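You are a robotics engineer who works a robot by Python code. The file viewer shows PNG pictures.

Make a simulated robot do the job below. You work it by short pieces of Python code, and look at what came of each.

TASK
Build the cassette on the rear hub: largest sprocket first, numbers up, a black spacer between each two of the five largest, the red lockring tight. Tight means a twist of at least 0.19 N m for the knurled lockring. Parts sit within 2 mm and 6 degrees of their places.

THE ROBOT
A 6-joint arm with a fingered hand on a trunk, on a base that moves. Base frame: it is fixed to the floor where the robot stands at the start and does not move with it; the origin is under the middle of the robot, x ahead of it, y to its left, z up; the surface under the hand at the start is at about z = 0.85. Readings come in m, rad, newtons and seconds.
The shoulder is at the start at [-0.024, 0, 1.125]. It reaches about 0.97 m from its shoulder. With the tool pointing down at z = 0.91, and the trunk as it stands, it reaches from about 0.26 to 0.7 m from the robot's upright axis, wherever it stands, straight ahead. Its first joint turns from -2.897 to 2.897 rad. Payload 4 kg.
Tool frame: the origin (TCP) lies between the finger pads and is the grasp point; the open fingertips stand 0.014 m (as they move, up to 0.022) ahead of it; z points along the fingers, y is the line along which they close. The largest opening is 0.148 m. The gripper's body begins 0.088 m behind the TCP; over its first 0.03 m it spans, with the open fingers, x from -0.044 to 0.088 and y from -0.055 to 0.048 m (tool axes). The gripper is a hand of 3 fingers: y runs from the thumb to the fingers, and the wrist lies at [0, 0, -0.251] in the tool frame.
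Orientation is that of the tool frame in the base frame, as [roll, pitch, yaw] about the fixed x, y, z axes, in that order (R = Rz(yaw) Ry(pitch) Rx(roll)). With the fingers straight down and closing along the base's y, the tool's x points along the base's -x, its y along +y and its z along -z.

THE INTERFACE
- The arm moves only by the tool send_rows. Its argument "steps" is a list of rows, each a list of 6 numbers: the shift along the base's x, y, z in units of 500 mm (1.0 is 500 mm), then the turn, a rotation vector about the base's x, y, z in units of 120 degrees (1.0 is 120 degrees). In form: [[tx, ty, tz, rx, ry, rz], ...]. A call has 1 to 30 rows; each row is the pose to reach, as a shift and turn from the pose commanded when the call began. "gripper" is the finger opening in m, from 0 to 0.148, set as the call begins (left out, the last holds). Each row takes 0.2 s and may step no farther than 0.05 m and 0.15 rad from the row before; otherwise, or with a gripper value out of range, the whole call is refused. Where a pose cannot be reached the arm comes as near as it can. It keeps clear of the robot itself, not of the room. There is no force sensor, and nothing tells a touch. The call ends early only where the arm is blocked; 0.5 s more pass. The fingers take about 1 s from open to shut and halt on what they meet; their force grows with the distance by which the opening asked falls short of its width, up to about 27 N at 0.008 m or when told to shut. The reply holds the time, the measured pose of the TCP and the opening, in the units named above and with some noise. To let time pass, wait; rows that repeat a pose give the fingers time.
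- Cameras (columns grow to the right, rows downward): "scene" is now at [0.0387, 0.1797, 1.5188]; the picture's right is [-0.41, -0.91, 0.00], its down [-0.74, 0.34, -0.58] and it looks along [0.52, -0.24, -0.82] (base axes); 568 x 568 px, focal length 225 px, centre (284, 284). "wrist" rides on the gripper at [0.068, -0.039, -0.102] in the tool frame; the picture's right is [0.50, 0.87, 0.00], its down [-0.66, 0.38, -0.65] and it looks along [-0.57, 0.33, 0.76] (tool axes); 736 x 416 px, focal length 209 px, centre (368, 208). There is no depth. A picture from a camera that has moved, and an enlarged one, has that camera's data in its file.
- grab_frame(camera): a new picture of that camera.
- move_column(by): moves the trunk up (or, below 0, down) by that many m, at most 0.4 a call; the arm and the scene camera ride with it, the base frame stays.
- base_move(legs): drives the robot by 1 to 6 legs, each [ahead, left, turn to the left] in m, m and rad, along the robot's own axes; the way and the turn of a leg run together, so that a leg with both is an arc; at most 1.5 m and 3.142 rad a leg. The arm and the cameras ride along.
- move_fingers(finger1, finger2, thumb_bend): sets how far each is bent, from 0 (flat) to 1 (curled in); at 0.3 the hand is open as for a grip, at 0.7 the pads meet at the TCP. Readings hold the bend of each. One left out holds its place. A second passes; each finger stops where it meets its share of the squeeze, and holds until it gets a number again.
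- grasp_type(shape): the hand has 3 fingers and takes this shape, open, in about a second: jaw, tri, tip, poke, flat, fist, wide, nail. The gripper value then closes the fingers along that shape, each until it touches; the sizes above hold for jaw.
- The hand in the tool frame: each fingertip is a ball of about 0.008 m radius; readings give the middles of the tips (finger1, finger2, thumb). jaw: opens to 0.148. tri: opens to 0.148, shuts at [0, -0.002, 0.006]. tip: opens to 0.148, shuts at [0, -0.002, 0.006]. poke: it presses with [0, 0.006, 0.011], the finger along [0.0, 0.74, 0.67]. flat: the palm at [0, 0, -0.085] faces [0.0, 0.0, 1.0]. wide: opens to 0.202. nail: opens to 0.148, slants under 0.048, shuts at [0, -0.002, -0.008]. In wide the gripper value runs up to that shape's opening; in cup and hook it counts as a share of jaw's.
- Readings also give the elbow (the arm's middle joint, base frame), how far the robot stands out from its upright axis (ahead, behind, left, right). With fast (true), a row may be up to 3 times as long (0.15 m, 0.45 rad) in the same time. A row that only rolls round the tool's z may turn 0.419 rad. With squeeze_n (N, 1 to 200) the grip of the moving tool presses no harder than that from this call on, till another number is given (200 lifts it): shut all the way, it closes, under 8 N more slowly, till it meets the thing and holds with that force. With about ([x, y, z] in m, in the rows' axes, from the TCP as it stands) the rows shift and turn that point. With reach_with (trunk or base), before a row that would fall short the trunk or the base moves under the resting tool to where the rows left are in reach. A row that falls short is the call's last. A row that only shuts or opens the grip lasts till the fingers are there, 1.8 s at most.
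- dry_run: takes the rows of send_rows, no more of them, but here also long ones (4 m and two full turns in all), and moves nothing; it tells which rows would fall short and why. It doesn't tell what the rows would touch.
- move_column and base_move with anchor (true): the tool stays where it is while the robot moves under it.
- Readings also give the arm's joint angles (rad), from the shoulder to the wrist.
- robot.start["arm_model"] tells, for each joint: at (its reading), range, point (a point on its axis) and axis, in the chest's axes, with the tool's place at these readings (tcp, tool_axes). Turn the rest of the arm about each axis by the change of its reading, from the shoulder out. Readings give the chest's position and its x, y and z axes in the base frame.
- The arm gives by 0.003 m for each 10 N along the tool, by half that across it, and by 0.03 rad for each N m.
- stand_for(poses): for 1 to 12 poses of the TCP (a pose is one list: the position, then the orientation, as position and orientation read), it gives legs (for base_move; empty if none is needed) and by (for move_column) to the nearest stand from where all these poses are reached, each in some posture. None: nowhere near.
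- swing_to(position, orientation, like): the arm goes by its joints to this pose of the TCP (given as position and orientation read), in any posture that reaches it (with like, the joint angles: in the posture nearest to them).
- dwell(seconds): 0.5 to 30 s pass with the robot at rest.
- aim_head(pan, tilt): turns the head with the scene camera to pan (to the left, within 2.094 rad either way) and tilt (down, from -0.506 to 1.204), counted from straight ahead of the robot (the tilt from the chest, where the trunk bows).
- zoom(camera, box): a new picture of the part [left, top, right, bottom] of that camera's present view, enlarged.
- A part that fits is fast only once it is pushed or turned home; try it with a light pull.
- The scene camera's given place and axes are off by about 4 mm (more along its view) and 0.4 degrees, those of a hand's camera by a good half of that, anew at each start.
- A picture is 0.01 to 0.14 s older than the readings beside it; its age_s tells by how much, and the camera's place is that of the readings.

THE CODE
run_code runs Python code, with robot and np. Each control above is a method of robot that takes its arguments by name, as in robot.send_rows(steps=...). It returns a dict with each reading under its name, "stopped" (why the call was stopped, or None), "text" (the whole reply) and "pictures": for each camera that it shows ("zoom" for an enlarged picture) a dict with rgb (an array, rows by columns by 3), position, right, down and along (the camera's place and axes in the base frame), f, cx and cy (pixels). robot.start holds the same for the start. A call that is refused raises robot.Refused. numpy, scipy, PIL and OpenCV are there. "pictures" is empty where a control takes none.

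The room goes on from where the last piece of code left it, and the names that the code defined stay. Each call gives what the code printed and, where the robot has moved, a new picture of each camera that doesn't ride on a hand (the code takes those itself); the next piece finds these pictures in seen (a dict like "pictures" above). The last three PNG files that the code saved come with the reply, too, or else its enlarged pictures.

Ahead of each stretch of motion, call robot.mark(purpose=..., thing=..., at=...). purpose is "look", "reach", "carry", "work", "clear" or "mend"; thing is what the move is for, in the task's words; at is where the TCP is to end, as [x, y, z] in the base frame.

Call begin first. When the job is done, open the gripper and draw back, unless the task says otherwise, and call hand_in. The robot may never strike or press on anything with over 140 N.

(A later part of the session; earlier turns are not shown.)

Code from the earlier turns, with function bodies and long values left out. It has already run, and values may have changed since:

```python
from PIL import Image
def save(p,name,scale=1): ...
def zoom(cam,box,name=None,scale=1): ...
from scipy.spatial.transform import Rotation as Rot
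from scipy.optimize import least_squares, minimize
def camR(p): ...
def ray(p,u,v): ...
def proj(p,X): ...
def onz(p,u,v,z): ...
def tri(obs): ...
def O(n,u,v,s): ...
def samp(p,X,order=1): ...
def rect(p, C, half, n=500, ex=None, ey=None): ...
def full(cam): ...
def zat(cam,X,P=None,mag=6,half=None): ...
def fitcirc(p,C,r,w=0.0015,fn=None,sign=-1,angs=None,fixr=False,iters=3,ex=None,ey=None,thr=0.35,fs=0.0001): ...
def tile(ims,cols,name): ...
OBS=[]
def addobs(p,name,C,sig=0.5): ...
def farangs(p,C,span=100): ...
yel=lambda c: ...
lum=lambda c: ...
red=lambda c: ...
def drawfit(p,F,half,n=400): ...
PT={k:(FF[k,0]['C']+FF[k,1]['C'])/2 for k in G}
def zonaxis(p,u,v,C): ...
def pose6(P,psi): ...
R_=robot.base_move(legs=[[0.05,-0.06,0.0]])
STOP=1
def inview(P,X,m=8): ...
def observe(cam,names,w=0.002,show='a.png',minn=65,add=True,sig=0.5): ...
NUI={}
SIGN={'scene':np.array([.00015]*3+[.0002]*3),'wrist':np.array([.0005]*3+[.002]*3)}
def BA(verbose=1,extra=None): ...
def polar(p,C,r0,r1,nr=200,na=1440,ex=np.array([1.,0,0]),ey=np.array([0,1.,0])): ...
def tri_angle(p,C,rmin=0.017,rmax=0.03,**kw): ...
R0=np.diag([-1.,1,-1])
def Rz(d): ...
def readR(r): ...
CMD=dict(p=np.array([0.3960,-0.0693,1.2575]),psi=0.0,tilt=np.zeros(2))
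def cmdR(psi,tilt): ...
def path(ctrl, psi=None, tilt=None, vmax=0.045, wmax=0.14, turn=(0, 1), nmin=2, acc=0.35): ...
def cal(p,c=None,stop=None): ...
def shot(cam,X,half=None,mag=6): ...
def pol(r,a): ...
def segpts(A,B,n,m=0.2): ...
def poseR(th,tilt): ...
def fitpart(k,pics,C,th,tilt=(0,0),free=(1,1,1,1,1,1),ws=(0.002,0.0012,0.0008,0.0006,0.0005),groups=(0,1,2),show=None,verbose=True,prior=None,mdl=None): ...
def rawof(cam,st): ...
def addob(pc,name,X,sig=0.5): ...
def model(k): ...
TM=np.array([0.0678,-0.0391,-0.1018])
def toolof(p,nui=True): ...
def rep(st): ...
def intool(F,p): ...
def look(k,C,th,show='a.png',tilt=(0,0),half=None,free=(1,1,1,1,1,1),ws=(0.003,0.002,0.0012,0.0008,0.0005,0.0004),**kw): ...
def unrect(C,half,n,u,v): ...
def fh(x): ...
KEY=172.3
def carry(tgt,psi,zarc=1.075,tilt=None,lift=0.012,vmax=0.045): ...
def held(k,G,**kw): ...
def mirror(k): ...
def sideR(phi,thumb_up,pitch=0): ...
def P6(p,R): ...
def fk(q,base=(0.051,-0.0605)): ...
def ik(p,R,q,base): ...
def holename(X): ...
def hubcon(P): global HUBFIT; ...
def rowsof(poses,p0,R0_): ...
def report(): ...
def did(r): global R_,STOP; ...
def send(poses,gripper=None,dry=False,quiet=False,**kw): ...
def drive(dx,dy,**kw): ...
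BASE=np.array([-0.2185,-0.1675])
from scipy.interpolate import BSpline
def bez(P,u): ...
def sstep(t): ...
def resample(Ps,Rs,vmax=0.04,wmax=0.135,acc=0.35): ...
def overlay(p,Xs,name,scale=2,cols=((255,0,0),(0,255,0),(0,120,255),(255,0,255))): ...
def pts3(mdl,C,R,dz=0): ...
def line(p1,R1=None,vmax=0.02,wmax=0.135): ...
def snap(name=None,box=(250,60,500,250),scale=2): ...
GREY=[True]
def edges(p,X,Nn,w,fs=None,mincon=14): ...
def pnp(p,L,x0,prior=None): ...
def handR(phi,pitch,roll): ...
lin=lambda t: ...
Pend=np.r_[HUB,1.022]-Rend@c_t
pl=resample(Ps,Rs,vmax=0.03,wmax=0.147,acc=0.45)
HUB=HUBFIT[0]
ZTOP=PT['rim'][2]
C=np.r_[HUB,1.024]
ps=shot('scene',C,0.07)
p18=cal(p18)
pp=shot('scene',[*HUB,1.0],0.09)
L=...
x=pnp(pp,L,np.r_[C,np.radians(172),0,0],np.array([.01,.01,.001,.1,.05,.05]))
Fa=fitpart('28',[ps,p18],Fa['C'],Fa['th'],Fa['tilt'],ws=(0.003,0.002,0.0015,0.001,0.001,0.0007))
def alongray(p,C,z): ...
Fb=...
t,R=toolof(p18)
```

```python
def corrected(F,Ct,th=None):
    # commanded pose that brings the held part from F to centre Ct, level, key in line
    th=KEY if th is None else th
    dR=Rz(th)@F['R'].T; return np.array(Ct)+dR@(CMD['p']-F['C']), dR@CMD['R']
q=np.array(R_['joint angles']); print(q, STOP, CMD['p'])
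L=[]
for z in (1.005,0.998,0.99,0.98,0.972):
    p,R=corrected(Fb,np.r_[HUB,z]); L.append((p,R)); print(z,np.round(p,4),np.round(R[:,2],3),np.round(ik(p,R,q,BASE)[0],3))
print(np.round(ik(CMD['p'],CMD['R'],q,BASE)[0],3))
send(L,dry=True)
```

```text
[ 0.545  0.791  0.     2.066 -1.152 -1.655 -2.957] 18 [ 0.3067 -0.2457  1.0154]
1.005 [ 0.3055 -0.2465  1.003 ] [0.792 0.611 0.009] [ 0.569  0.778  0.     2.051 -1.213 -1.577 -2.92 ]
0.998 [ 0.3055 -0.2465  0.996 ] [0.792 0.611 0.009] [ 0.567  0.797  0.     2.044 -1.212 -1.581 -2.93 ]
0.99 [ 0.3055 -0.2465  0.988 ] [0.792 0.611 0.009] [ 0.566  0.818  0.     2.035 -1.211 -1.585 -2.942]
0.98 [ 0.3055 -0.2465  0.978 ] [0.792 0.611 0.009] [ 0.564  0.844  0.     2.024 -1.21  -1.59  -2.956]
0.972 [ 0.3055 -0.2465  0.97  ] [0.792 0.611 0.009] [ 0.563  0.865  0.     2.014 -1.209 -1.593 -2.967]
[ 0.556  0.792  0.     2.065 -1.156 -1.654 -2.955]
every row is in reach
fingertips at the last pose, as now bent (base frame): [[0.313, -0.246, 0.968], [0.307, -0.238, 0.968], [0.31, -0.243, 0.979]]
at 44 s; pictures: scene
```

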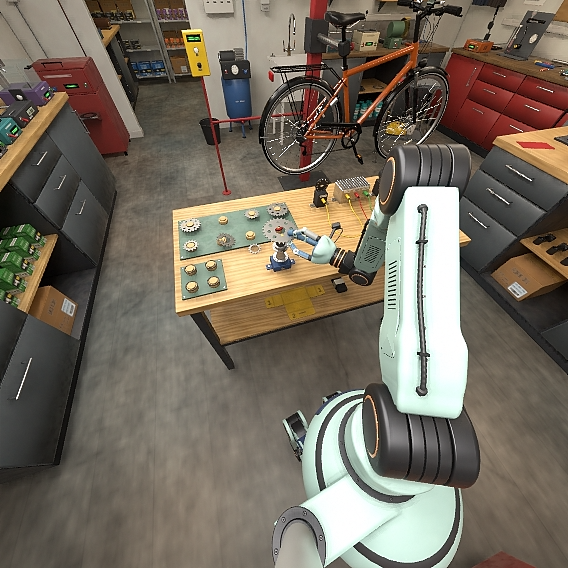

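```python
robot.mark(purpose='carry',thing='largest sprocket (28) onto the hub',at=[0.3055,-0.2465,0.972])
p,R=corrected(Fb,np.r_[HUB,0.9977])
send(line(p,R,vmax=0.008,wmax=0.04))
def side_meas(F0,C0,show='a.png'):
    observe('wrist',['28','12','16'],0.003,None,minn=60); BA(0,hubcon)
    ps=shot('scene',C0,0.07); pw=snap()
    F=fitpart('28',[ps,pw],C0,KEY,(0,0),ws=(0.003,0.002,0.0015,0.001,0.001,0.0007))
    print('off mm',np.round((F['C'][:2]-HUB)*1000,2),'key',round(F['th']-KEY,2))
    overlay(pw,[pts3(model('28'),F['C'],F['R'])],show); F.update(ps=ps,pw=pw); return F
Fc=side_meas(Fb,np.r_[HUB,0.9977])
a=np.linspace(0,6.283,60); rim=np.c_[HUB[0]+0.0144*np.cos(a),HUB[1]+0.0144*np.sin(a),np.full(60,ZTOP)]
pz=shot('scene',np.r_[HUB,0.995],0.03); u,v=proj(pz,np.r_[HUB,0.995])[0]
im=overlay(pz,[pts3(model('28'),Fc['C'],Fc['R']),rim],None,scale=4); Image.fromarray(im[int(v*4)-450:int(v*4)+450,int(u*4)-550:int(u*4)+550]).save('b.png')
```

```text
stop 19 t 45.4 cmd [ 0.3055 -0.2465  0.9957] -90.0 read-cmd mm [0.2 0.5 1.2] mrad [-1.9 -5.   2.3] w 0.0029 q [0.557, 0.794, 0.0, 2.044, -1.211, -1.58, -2.934] chest [-0.273, -0.1672, 1.1286]
  tips [[0.0048, 0.0036, 0.005], [-0.0049, 0.0024, 0.0047], [0.0005, -0.0082, 0.0047]] [0.71, 0.71, 0.68]
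wrist 28 [2.31 2.62] 13.98 0.2 58 REJ
wrist 12 [1.91 2.24] 14.04 0.13 93 
28 C [ 340.94 -220.09  998.14] th 172.48 tilt deg [-0.46 -0.12] sd [0.01 0.01 0.01 0.3  0.21 0.15]
    [(0, 154, 161, 0.062, 0.086), (1, 223, 252, 0.124, 0.138), (2, 111, 144, 0.002, 0.097)]
    [(0, 4, 161, 0.228, 0.613), (1, 28, 252, -0.138, 0.447), (2, 7, 144, -0.145, 0.48)]
off mm [1.49 0.55] key 0.18
at 45 s; pictures: scene, a.png, b.png
```

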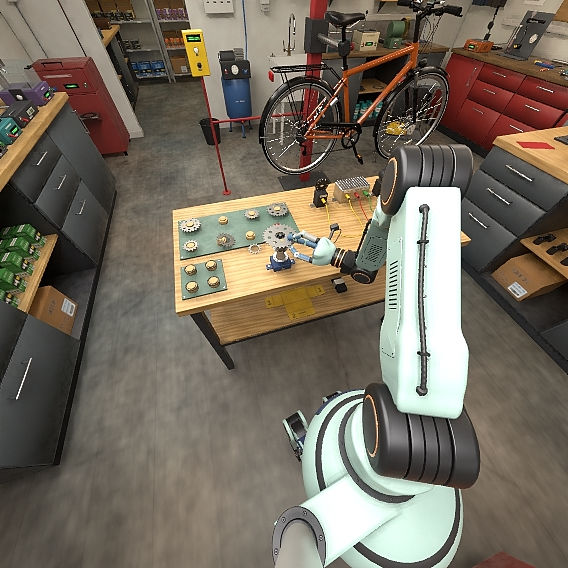

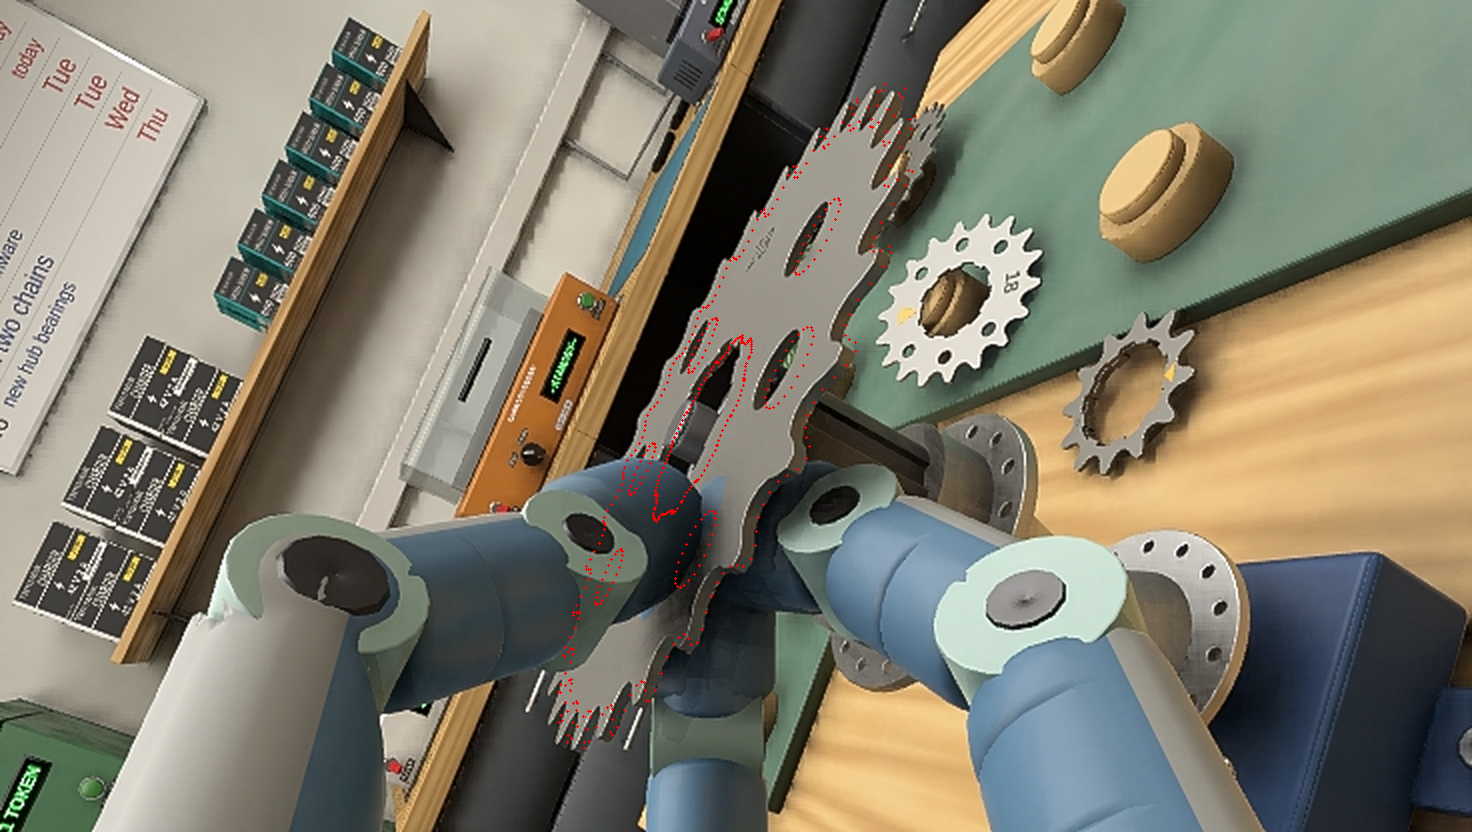

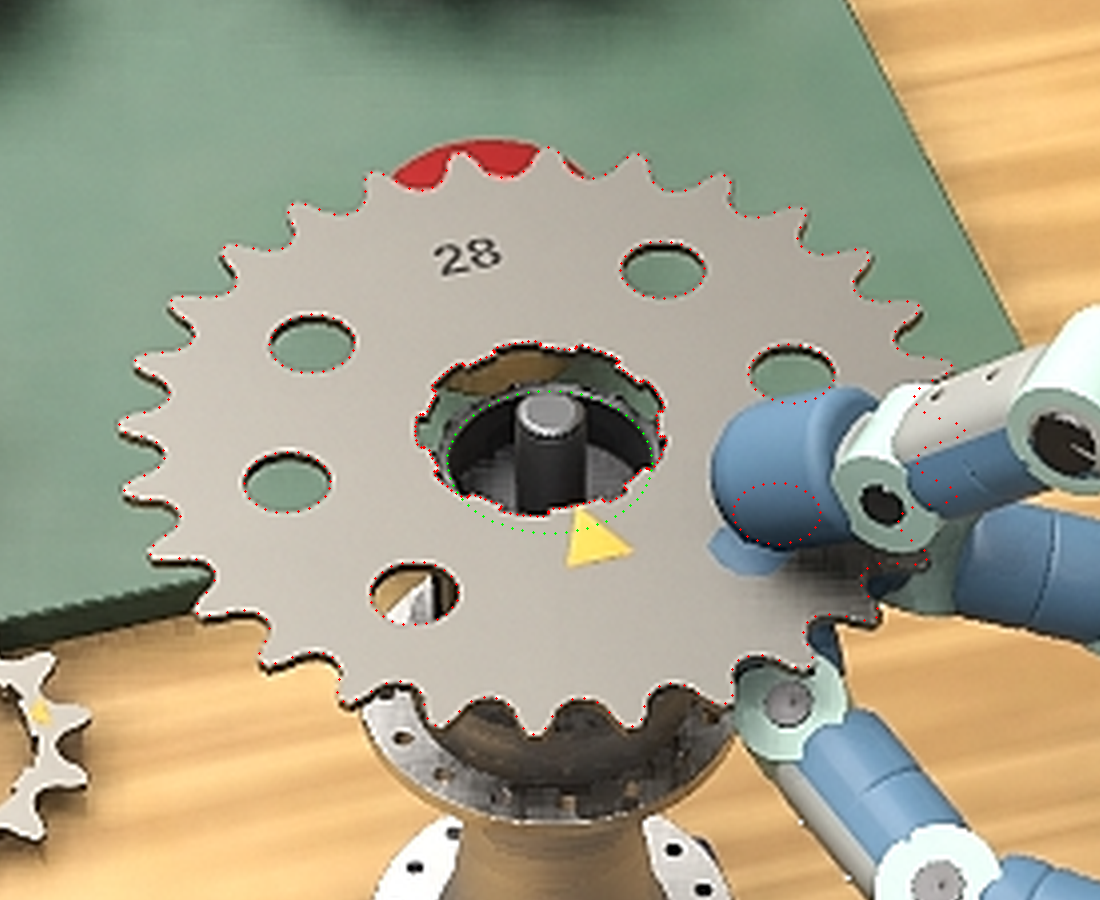

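```python
def hubholes():
    c,r,ph_,z=HUBFIT; up=[np.r_[c+pol(r,ph_+22.5*i),z] for i in range(16)]; lo=[np.r_[c+pol(r,ph_+11.2+22.5*i),z-0.0521] for i in range(16)]
    return np.array(up+lo)
HH=hubholes()
pf=shot('wrist',np.r_[HUB,0.925],0.05)
overlay(pf,[HH],'a.png')
print(proj(pf,HH).round(0)*2)
```

```text
[[ 624.  168.]
 [ 576.  206.]
 [ 532.  260.]
 [ 496.  322.]
 [ 474.  386.]
 [ 464.  444.]
 [ 472.  490.]
 [ 496.  520.]
 [ 538.  522.]
 [ 592.  492.]
 [ 648.  436.]
 [ 696.  358.]
 [ 724.  276.]
 [ 728.  206.]
 [ 708.  164.]
 [ 672.  152.]
 [ 892.  350.]
 [ 838.  388.]
 [ 796.  438.]
 [ 768.  496.]
 [ 756.  556.]
 [ 764.  610.]
 [ 790.  650.]
 [ 836.  672.]
 [ 894.  668.]
 [ 958.  634.]
 [1016.  576.]
 [1052.  502.]
 [1062.  430.]
 [1044.  372.]
 [1002.  338.]
 [ 948.  332.]]
at 45 s; pictures: a.png
```

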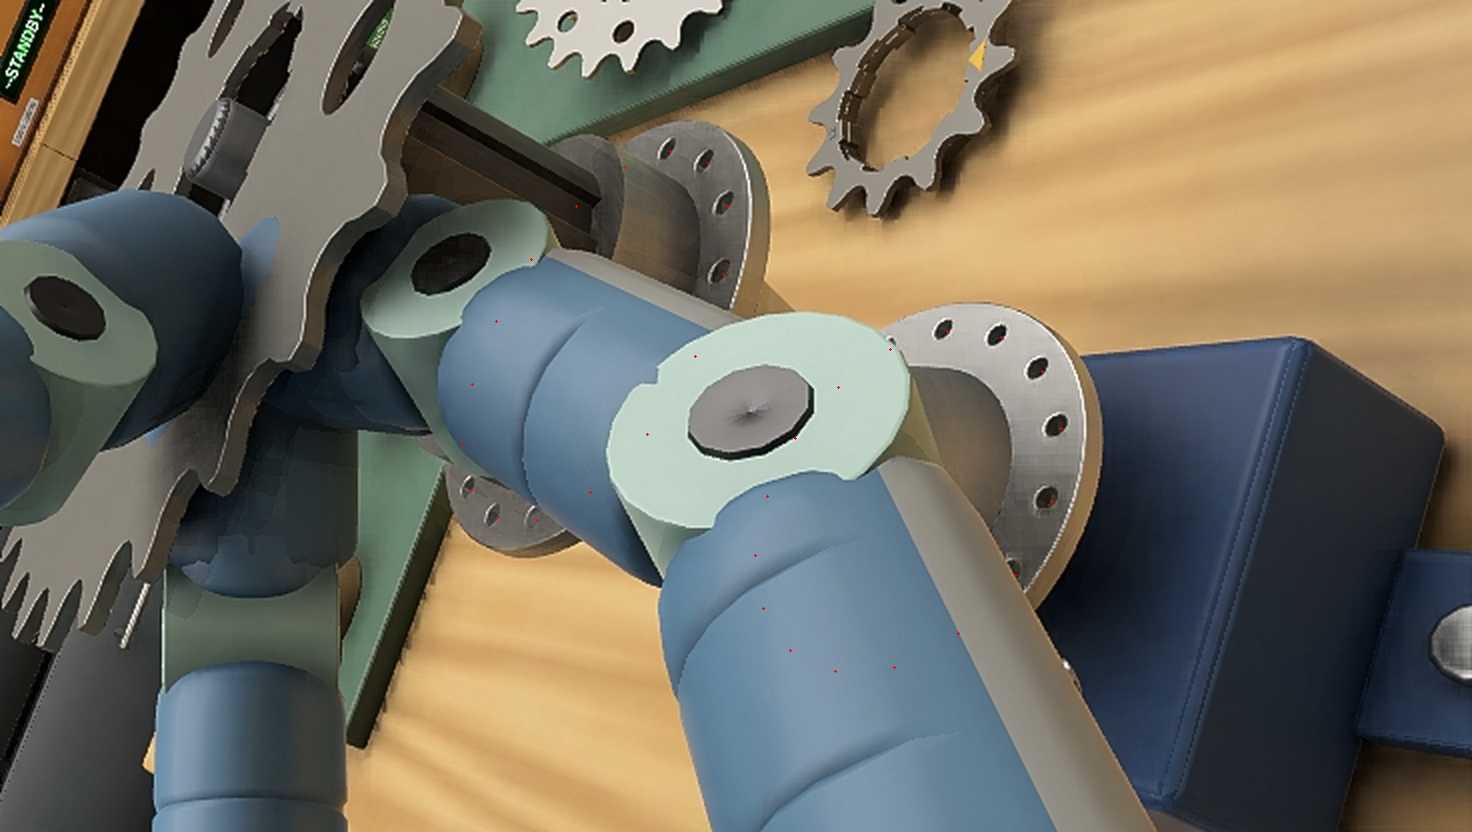

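```python
def locate(items,sig=None):
    # items: (picture, X, uv, sigma px); sets the pose error of this stop's wrist view
    st=items[0][0]['stop']; key=('wrist',st); sg=SIGN['wrist']*1.3 if sig is None else sig
    def f(x):
        NUI[key]=x; r=[]
        for p,X,uv,s in items: r+=list((proj(cal(p),X)[0]-uv)/s)
        r=np.array(r); r=np.sign(r)*np.sqrt(np.log1p((r/2)**2))*2
        return np.r_[r,x/sg]
    o=least_squares(f,NUI.get(key,np.zeros(6)).copy(),x_scale=1e-3); NUI[key]=o.x
    print('nui',np.round(o.x*1000,2),'res',np.round(o.fun[:-6],1))
picks={15:(666,149),14:(703,161),13:(722,202),12:(718,272),6:(467,487),7:(491,516),8:(533,517),31:(943,328),30:(996,335),29:(1037,368),28:(1056,425),27:(1046,498)}
items=[(pf,HH[i],np.array(uv)/2+0.25,0.6) for i,uv in picks.items()]
items+=[(dict(o[0],raw={k:o[0][k] for k in('position','right','down','along')}),PT[o[1]],np.array(o[2:4]),1.0) for o in OBS if o[0]['stop']==STOP and o[0]['cam']=='wrist']
locate(items)
pw=cal(Fc['pw']); t18,R18=toolof(cal(p18)); ct=R18.T@(Fb['C']-t18); Rt=R18.T@Fb['R']
t,R=toolof(pw); C=t+R@ct; Rp=R@Rt; print('predicted',C*1000,np.degrees(np.arctan2(Rp[1,0],Rp[0,0])),np.degrees([-Rp[1,2],Rp[0,2]]))
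Fc2=fitpart('28',[cal(Fc['ps']),pw],C,KEY,(-Rp[1,2],Rp[0,2]),ws=(0.002,0.0015,0.001,0.001,0.0007))
print('off',(Fc2['C'][:2]-HUB)*1000, 'scene only at this z',(alongray(Fc['ps'],Fc['C'],Fc2['C'][2])[:2]-HUB)*1000)
overlay(pw,[pts3(model('28'),Fc2['C'],Fc2['R']),HH],'a.png')
```

```text
nui [ 0.98  0.58 -0.56  0.24  0.15 -0.1 ] res [ 0.1 -0.  -0.  -0.1  0.4  1.   0.2 -0.5 -0.1 -0.1  0.3 -0.9 -0.6 -0.2  0.2  0.6  0.4 -0.1  0.1  0.  -0.3  0.5  0.1  0.3 -1.3 -0.7]
predicted [ 339.9717 -219.7247  999.0611] 172.52063243215485 [-0.2646 -0.0814]
28 C [ 339.89 -219.65  999.2 ] th 172.55 tilt deg [-0.27 -0.07] sd [0.01 0.01 0.   0.23 0.1  0.1 ]
    [(0, 154, 161, 0.07, 0.084), (1, 225, 252, 0.077, 0.105), (2, 111, 144, 0.019, 0.067)]
    [(0, 50, 161, 0.13, 0.251), (1, 132, 252, 0.097, 0.196), (2, 47, 144, 0.112, 0.243)]
off [0.438  0.9914] scene only at this z [0.4353 1.0249]
at 45 s; pictures: a.png
```

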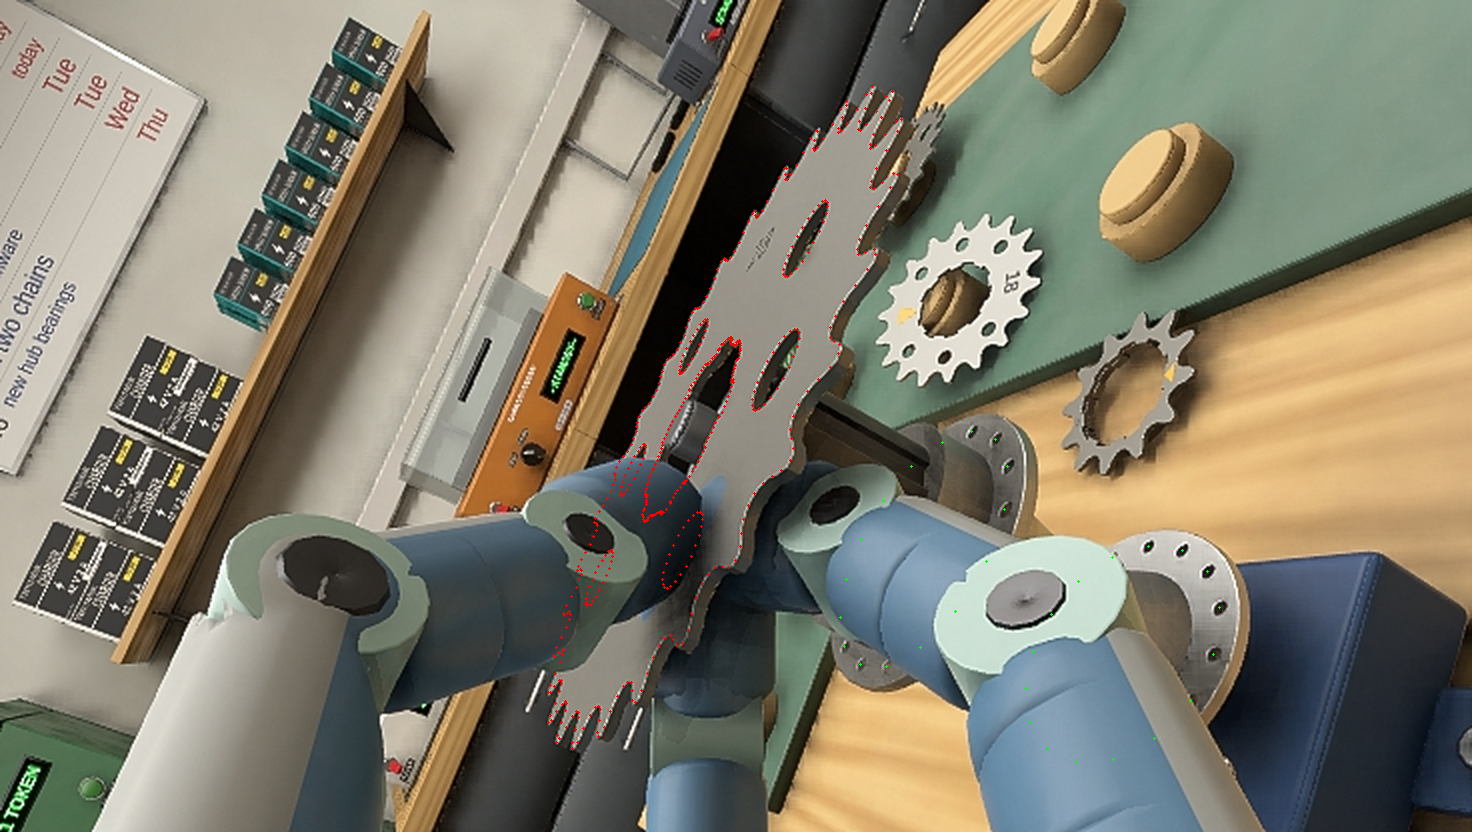

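```python
p,R=corrected(Fc2,np.r_[HUB+[0,-0.0001],Fc2['C'][2]])
send([(p-[0,0,dz],R) for dz in (0.001,0.002,0.0035,0.005,0.007,0.009,0.010)])
def side_meas(C0,show='a.png',ct_=None):
    ps=shot('scene',C0,0.07); pw=snap(); t,R=toolof(pw); C=t+R@ct; Rp=R@Rt
    Fs=fitpart('28',[ps],C,KEY,(0,0),free=(1,1,0,1,1,1))
    Fw=fitpart('28',[pw],C,np.degrees(np.arctan2(Rp[1,0],Rp[0,0])),(-Rp[1,2],Rp[0,2]),ws=(0.002,0.0015,0.001,0.001,0.0007))
    print('in tool change mm',np.round((R.T@(Fw['C']-t)-ct)*1000,2),'deg',np.round(np.degrees(Rot.from_matrix(Fw['R']@Rp.T).as_rotvec()),2),'scene off',np.round((Fs['C'][:2]-HUB)*1000,2))
    Image.fromarray(np.concatenate([np.array(Image.fromarray(pw['rgb']).resize((1005,568))),ps['rgb']],1)).save(show); return Fs,Fw
Fs,Fw=side_meas(np.r_[HUB,0.989])
```

```text
stop 20 t 47.3 cmd [ 0.3049 -0.2475  0.9857] -90.0 read-cmd mm [0.5 1.  0.6] mrad [-6.7 -6.2  6.6] w 0.0029 q [0.557, 0.824, 0.0, 2.032, -1.211, -1.587, -2.948] chest [-0.273, -0.1671, 1.1286]
  tips [[0.0048, 0.0036, 0.005], [-0.0049, 0.0024, 0.0047], [0.0005, -0.0082, 0.0047]] [0.71, 0.71, 0.68]
28 C [ 338.74 -220.63  988.98] th 172.51 tilt deg [-0.33  0.  ] sd [0.01 0.01 0.   0.41 0.53 0.43]
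    [(0, 94, 161, -0.02, 0.22), (1, 223, 252, 0.004, 0.088), (2, 112, 144, 0.011, 0.106)]
28 C [ 338.38 -221.97  989.2 ] th 172.56 tilt deg [-0.25  0.09] sd [0.03 0.05 0.01 0.36 0.13 0.12]
    [(0, 30, 161, 0.068, 0.34), (1, 121, 252, 0.026, 0.21), (2, 41, 144, 0.157, 0.242)]
in tool change mm [ 0.04 -0.21 -0.27] deg [-0.    0.15  0.02] scene off [-0.71  0.01]
at 47 s; pictures: scene, a.png
```

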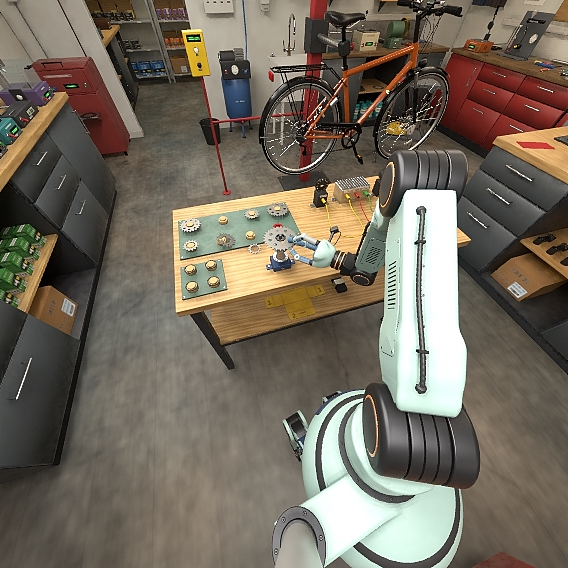

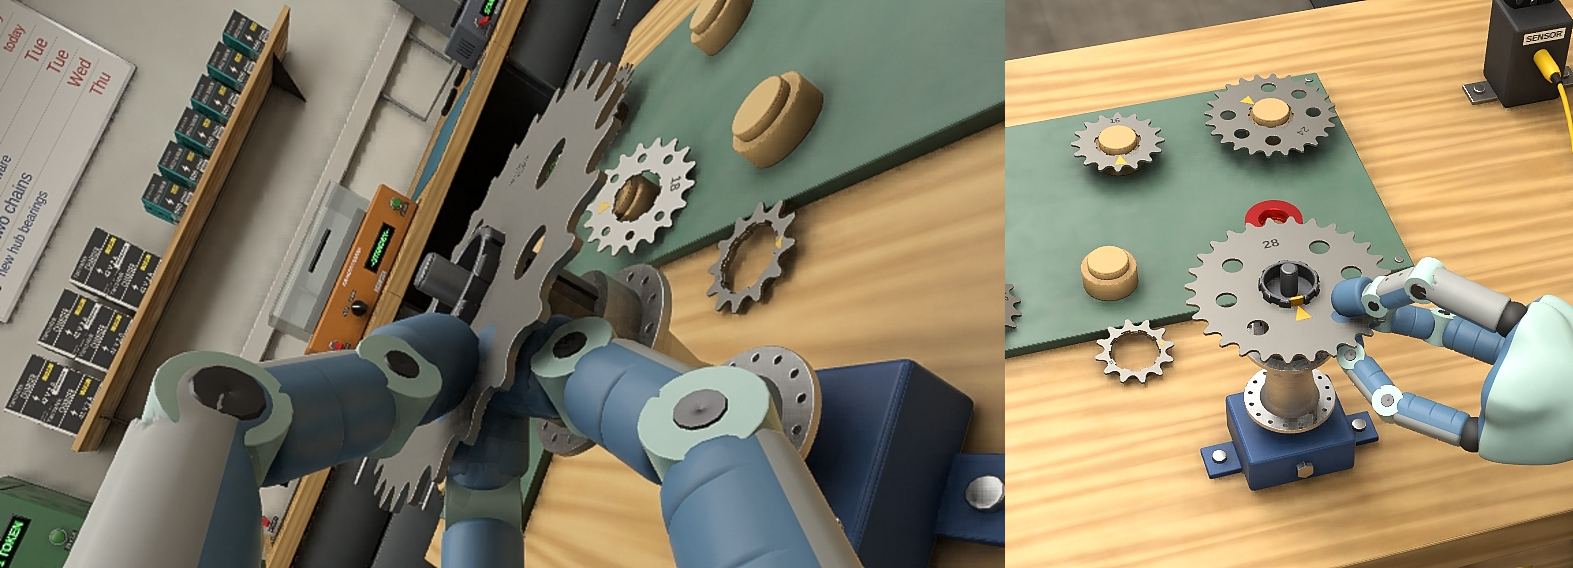

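```python
send(line(CMD['p']-[0,0,0.0175],vmax=0.006))
Fs,Fw=side_meas(np.r_[HUB,0.972],show='b.png')
```

```text
stop 21 t 48.5 cmd [ 0.3049 -0.2475  0.9682] -90.0 read-cmd mm [1.2 2.5 1.4] mrad [-3.4  2.7 -2.3] w 0.0029 q [0.553, 0.862, 0.0, 2.019, -1.201, -1.588, -2.967] chest [-0.273, -0.1672, 1.1286]
  tips [[0.0048, 0.0036, 0.005], [-0.0049, 0.0024, 0.0047], [0.0005, -0.0082, 0.0047]] [0.71, 0.71, 0.68]
28 C [ 339.02 -220.53  972.02] th 172.64 tilt deg [-0.23  0.44] sd [0.01 0.01 0.   0.42 0.55 0.44]
    [(0, 77, 161, 0.007, 0.244), (1, 225, 252, 0.021, 0.093), (2, 108, 144, 0.004, 0.094)]
28 C [ 338.87 -220.13  972.29] th 172.53 tilt deg [-0.14  0.43] sd [0.03 0.05 0.01 0.39 0.14 0.11]
    [(0, 27, 161, 0.141, 0.324), (1, 125, 252, 0.037, 0.16), (2, 32, 144, 0.2, 0.269)]
in tool change mm [-0.36 -0.26 -0.24] deg [0.02 0.03 0.5 ] scene off [-0.43  0.11]
at 48 s; pictures: scene, b.png
```

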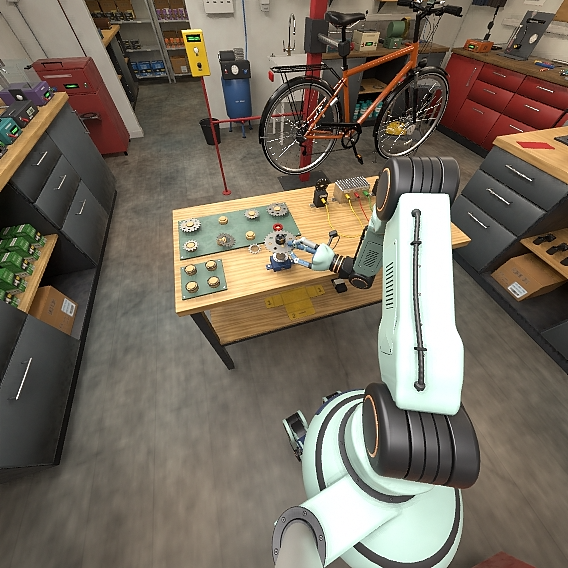

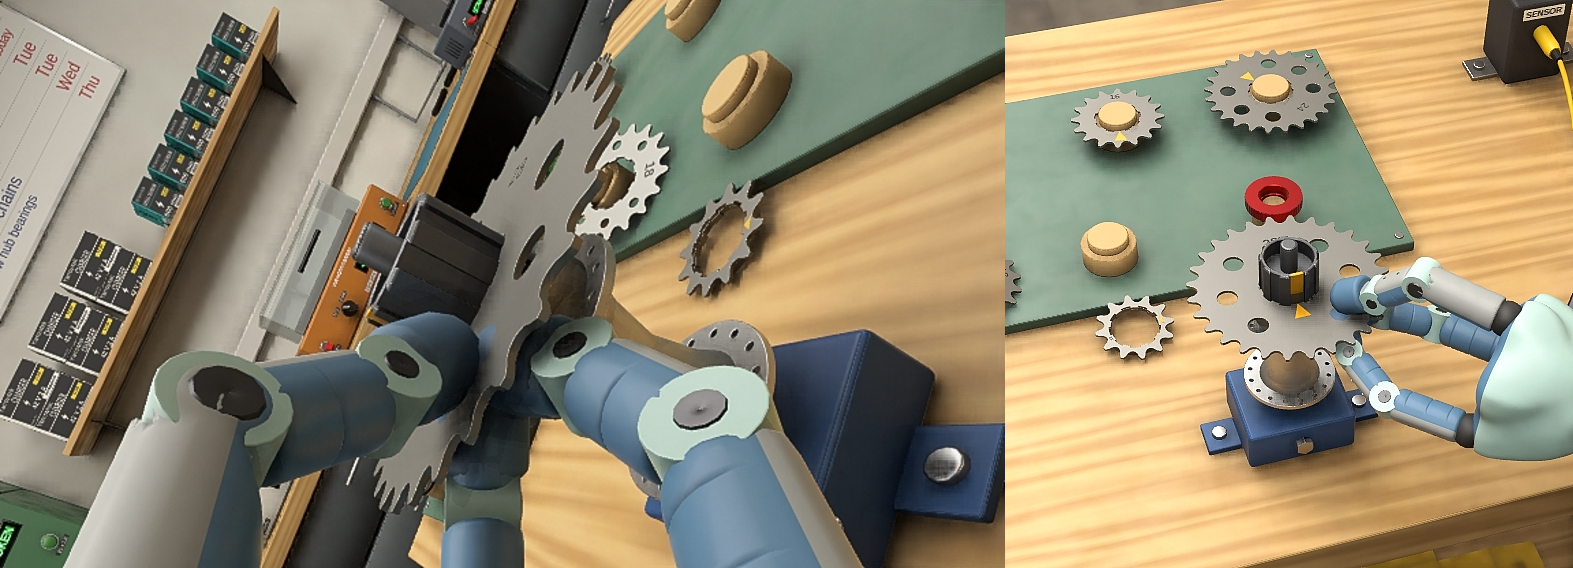

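```python
zt=CMD['R'][:,2].copy(); p0_=CMD['p'].copy(); Rk=CMD['R'].copy()
robot.mark(purpose='clear',thing='largest sprocket (28)',at=[float(x) for x in p0_-zt*0.065])
send([(p0_-zt*s,Rk) for s in (0.001,0.003,0.008,0.018,0.032,0.047,0.059,0.065)],gripper=0.06)
ps=shot('scene',np.r_[HUB,0.962],0.07)
Fs=fitpart('28',[ps],np.r_[HUB,0.9612],KEY,(0,0),free=(0,0,1,1,1,1),groups=(1,2))
save(ps,'a.png',1.8); snap('b.png',box=(200,0,560,250))
```

```text
stop 22 t 50.4 cmd [ 0.2533 -0.2869  0.9674] -90.0 read-cmd mm [1.9 1.1 0.8] mrad [-3.4  2.7 -2.3] w 0.0607 q [0.698, 0.866, 0.0, 2.072, -1.342, -1.637, -3.011] chest [-0.273, -0.1672, 1.1286]
  tips [[0.0331, 0.0196, 0.0061], [-0.0323, 0.0189, 0.0052], [0.0003, -0.0382, 0.0054]] [0.54, 0.54, 0.53]
28 C [ 339.45 -220.64  962.13] th 172.36 tilt deg [-0.38  4.62] sd [0.   0.   0.04 0.89 1.15 1.05]
    [(1, 47, 252, -0.002, 0.657), (2, 46, 144, 0.135, 0.34)]
at 50 s; pictures: scene, a.png, b.png
```

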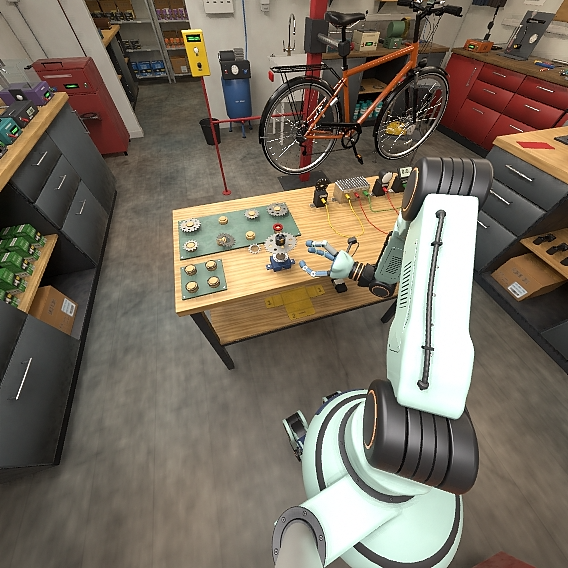

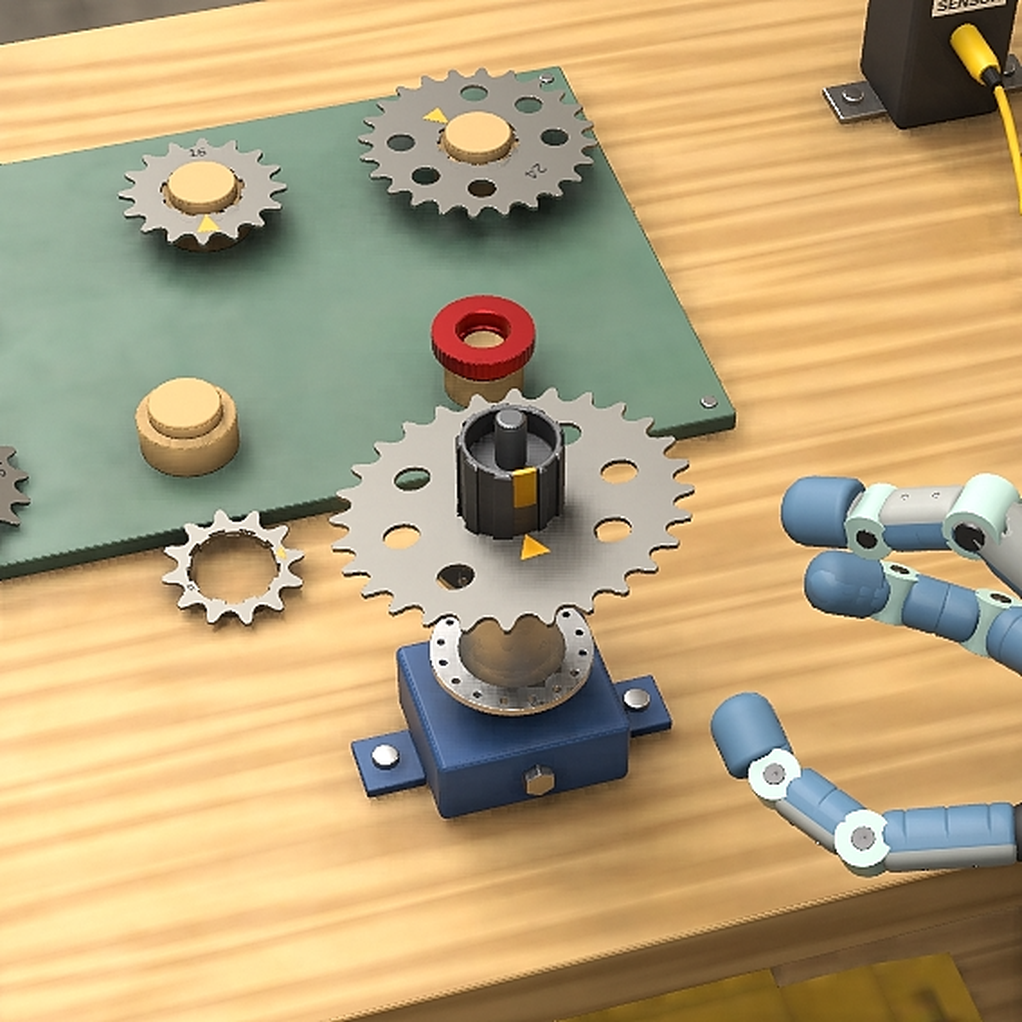

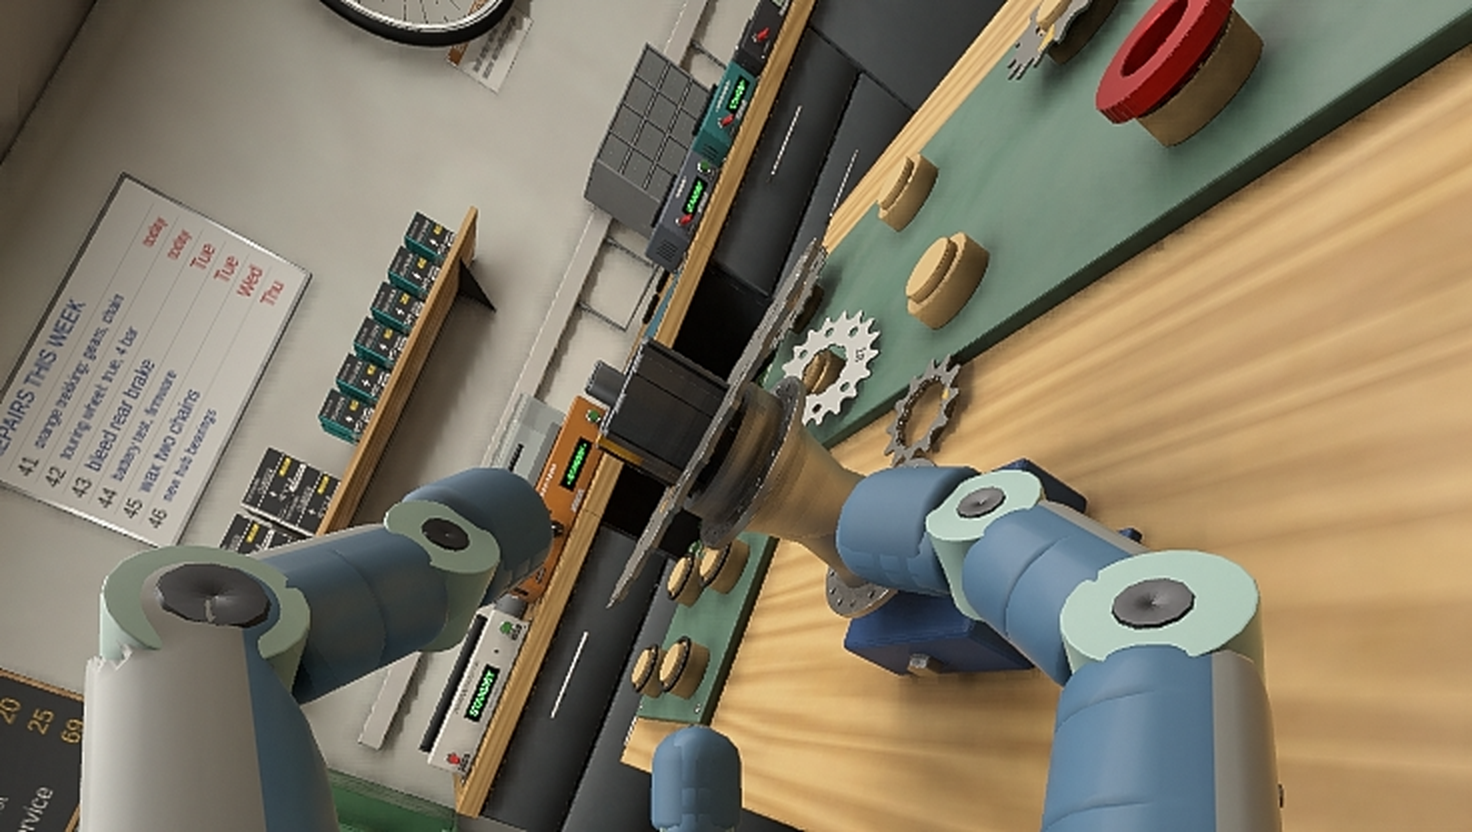

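```python
L=[(pol(.03689,45),(455/1.8,577/1.8)),(pol(.03689,90),(402/1.8,537/1.8)),(pol(.03689,135),(412/1.8,478/1.8)),(pol(.03689,270),(619/1.8,471/1.8)),(pol(.03689,315),(612/1.8,530/1.8))]
L=[(pol(.03689,-a),uv) for a,uv in ((45,L[0][1]),(90,L[1][1]),(135,L[2][1]),(270,L[3][1]),(315,L[4][1]))]
x=pnp(ps,L,np.r_[HUB,0.965,np.radians(KEY),-0.1,0.15],np.array([.0005,.0005,.01,.1,.5,.5]))
Fs=fitpart('28',[ps],x[:3],np.degrees(x[3]),x[4:],groups=(1,2),prior=(0.0002,0.0002,1,1,1,1))
n=Fs['R'][:,2]; print('tilt',np.degrees(np.arccos(n[2])),'high side azimuth',np.degrees(np.arctan2(-n[1],-n[0])))
pz=shot('wrist',np.r_[HUB,0.962],0.04); overlay(pz,[pts3(model('28'),Fs['C'],Fs['R'])],'a.png')
save(shot('wrist',PT['lock']+[0,0,-0.005],0.03),'b.png',1.5); PLK=shot('wrist',PT['lock']+[0,0,-0.005],0.03)
```

```text
pnp [ 0.3395 -0.2205  0.9658] [172.3867  -5.3306   6.4188] [ 0.2  0.2 -0.3 -0.3  0.3  0.1  0.   0.   0.2 -0.1  0.2  0.3  0.1  0.   0.  -0.1]
28 C [ 339.38 -220.46  965.75] th 172.58 tilt deg [-4.98  6.72] sd [0.14 0.06 0.15 0.4  0.48 0.42]
    [(1, 247, 252, 0.016, 0.076), (2, 122, 144, 0.046, 0.096)]
tilt 8.361182200326349 high side azimuth -143.43540037921179
at 50 s; pictures: a.png, b.png
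```

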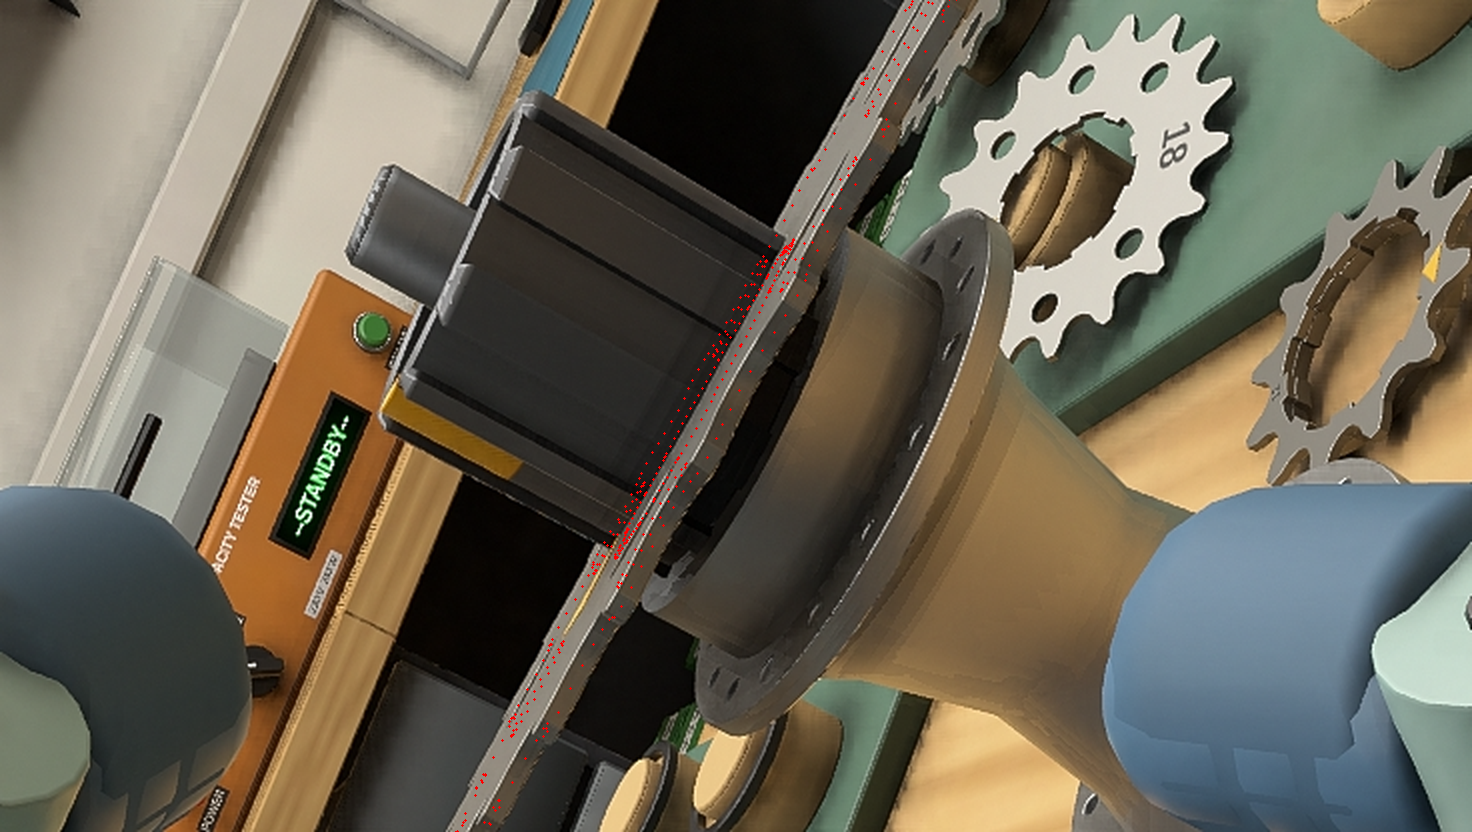

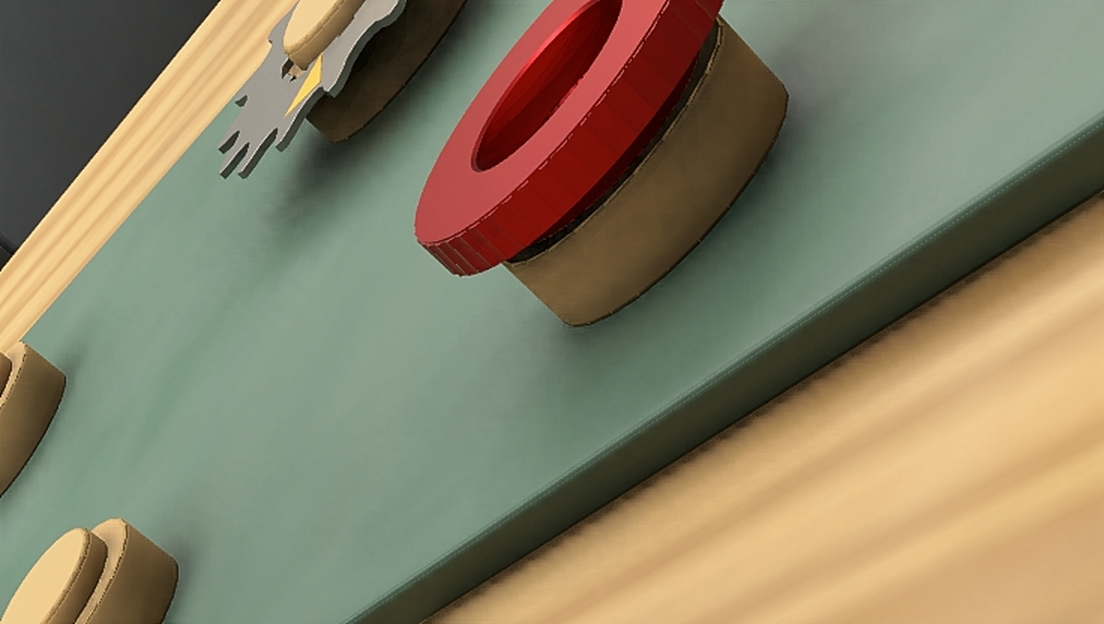

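```python
qs,e=ik(CMD['p'],CMD['R'],R_['joint angles'],BASE)
PE=np.array([0.175,-0.085,1.06]); RE=Rz(25)@R0
qe,e=ik(PE,RE,[-0.2,0.1,0,2,0,1,-1.8],BASE); print(qs,qe)
U=np.linspace(0,1,101)
ctrl=np.array([CMD['p'],CMD['p']+[0.0,0,0.05],[0.275,-0.24,1.07],[0.265,-0.17,1.075],[0.21,-0.11,1.065],PE])
Ps=BSpline(np.r_[np.zeros(3),np.linspace(0,1,4),np.ones(3)],ctrl,3)(U); Rs=[]; q=qs.copy(); QS=[]
for u,p in zip(U,Ps):
    q[5]=qs[5]+(qe[5]-qs[5])*lin((u-0.03)/0.97); q[4]=qs[4]+(qe[4]-qs[4])*sstep((u-0.03)/0.55); q[6]=qs[6]+(qe[6]-qs[6])*sstep(u/0.9)
    def f(x): qq=q.copy(); qq[[0,1,3]]=x; return fk(qq,BASE)[0]-p
    q[[0,1,3]]=least_squares(f,q[[0,1,3]],method='lm').x; Rs.append(fk(q,BASE)[1]); QS.append(q.copy())
Rs=np.array(Rs); u_,s_,v_=np.linalg.svd(Rs); Rs=u_@v_
tipsT=np.array([[0.033,0.02,0.016],[-0.033,0.02,0.016],[0,-0.038,0.016],[0.06,0.035,-0.045],[-0.06,0.035,-0.045],[0,-0.07,-0.045],TM])
for i in range(0,101,10):
    X=Ps[i]+tipsT@Rs[i].T; r=np.linalg.norm(X[:,:2]-HUB,axis=1); g=np.minimum(np.hypot(np.maximum(r-0.06,0),np.maximum(X[:,2]-0.976,0)),np.hypot(np.maximum(r-0.018,0),np.maximum(X[:,2]-1.002,0))).min()
    print(np.round(Ps[i],3),np.round(Rs[i][:,2],2),np.round(QS[i],2),'gap',round(g,3))
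pl=resample(Ps,Rs,vmax=0.04,wmax=0.14); pl[-1]=(PE,RE); print(len(pl)); send(pl,dry=True)
```

```text
[ 0.7102  0.8743  0.      2.067  -1.3495 -1.6447 -3.0119] [-0.2071  0.1035  0.      1.9586 -0.0334  0.9499 -1.7823]
[ 0.253 -0.287  0.967] [0.79 0.61 0.01] [ 0.71  0.87  0.    2.07 -1.35 -1.64 -3.01] gap 0.038
[ 0.256 -0.281  1.006] [ 0.83  0.56 -0.09] [ 0.7   0.69  0.    2.19 -1.29 -1.52 -2.97] gap 0.035
[ 0.261 -0.267  1.034] [ 0.9   0.38 -0.23] [ 0.6   0.45  0.    2.37 -1.05 -1.29 -2.86] gap 0.043
[ 0.267 -0.247  1.053] [ 0.92  0.18 -0.35] [ 0.42  0.25  0.    2.48 -0.71 -1.01 -2.69] gap 0.052
[ 0.269 -0.226  1.065] [ 0.89  0.02 -0.46] [ 0.23  0.11  0.    2.5  -0.36 -0.71 -2.5 ] gap 0.055
[ 0.268 -0.205  1.071] [ 0.81 -0.04 -0.58] [ 0.09  0.02  0.    2.43 -0.11 -0.4  -2.3 ] gap 0.059
[ 0.261 -0.182  1.072] [ 0.7  -0.02 -0.72] [ 0.03 -0.02  0.    2.33 -0.03 -0.08 -2.1 ] gap 0.072
[ 0.248 -0.159  1.071] [ 0.54  0.01 -0.84] [-0.02 -0.02  0.    2.22 -0.03  0.23 -1.94] gap 0.086
[ 0.229 -0.134  1.068] [ 0.36  0.02 -0.93] [-0.08  0.01  0.    2.11 -0.03  0.51 -1.82] gap 0.093
[ 0.204 -0.109  1.064] [ 0.17  0.02 -0.98] [-0.14  0.06  0.    2.02 -0.03  0.76 -1.78] gap 0.11
[ 0.175 -0.085  1.06 ] [-0.  0. -1.] [-0.21  0.1   0.    1.96 -0.03  0.95 -1.78] gap 0.138
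21
every row is in reach
fingertips at the last pose, as now bent (base frame): [[0.138, -0.081, 1.055], [0.197, -0.053, 1.056], [0.192, -0.118, 1.055]]
at 50 s; pictures: scene
```

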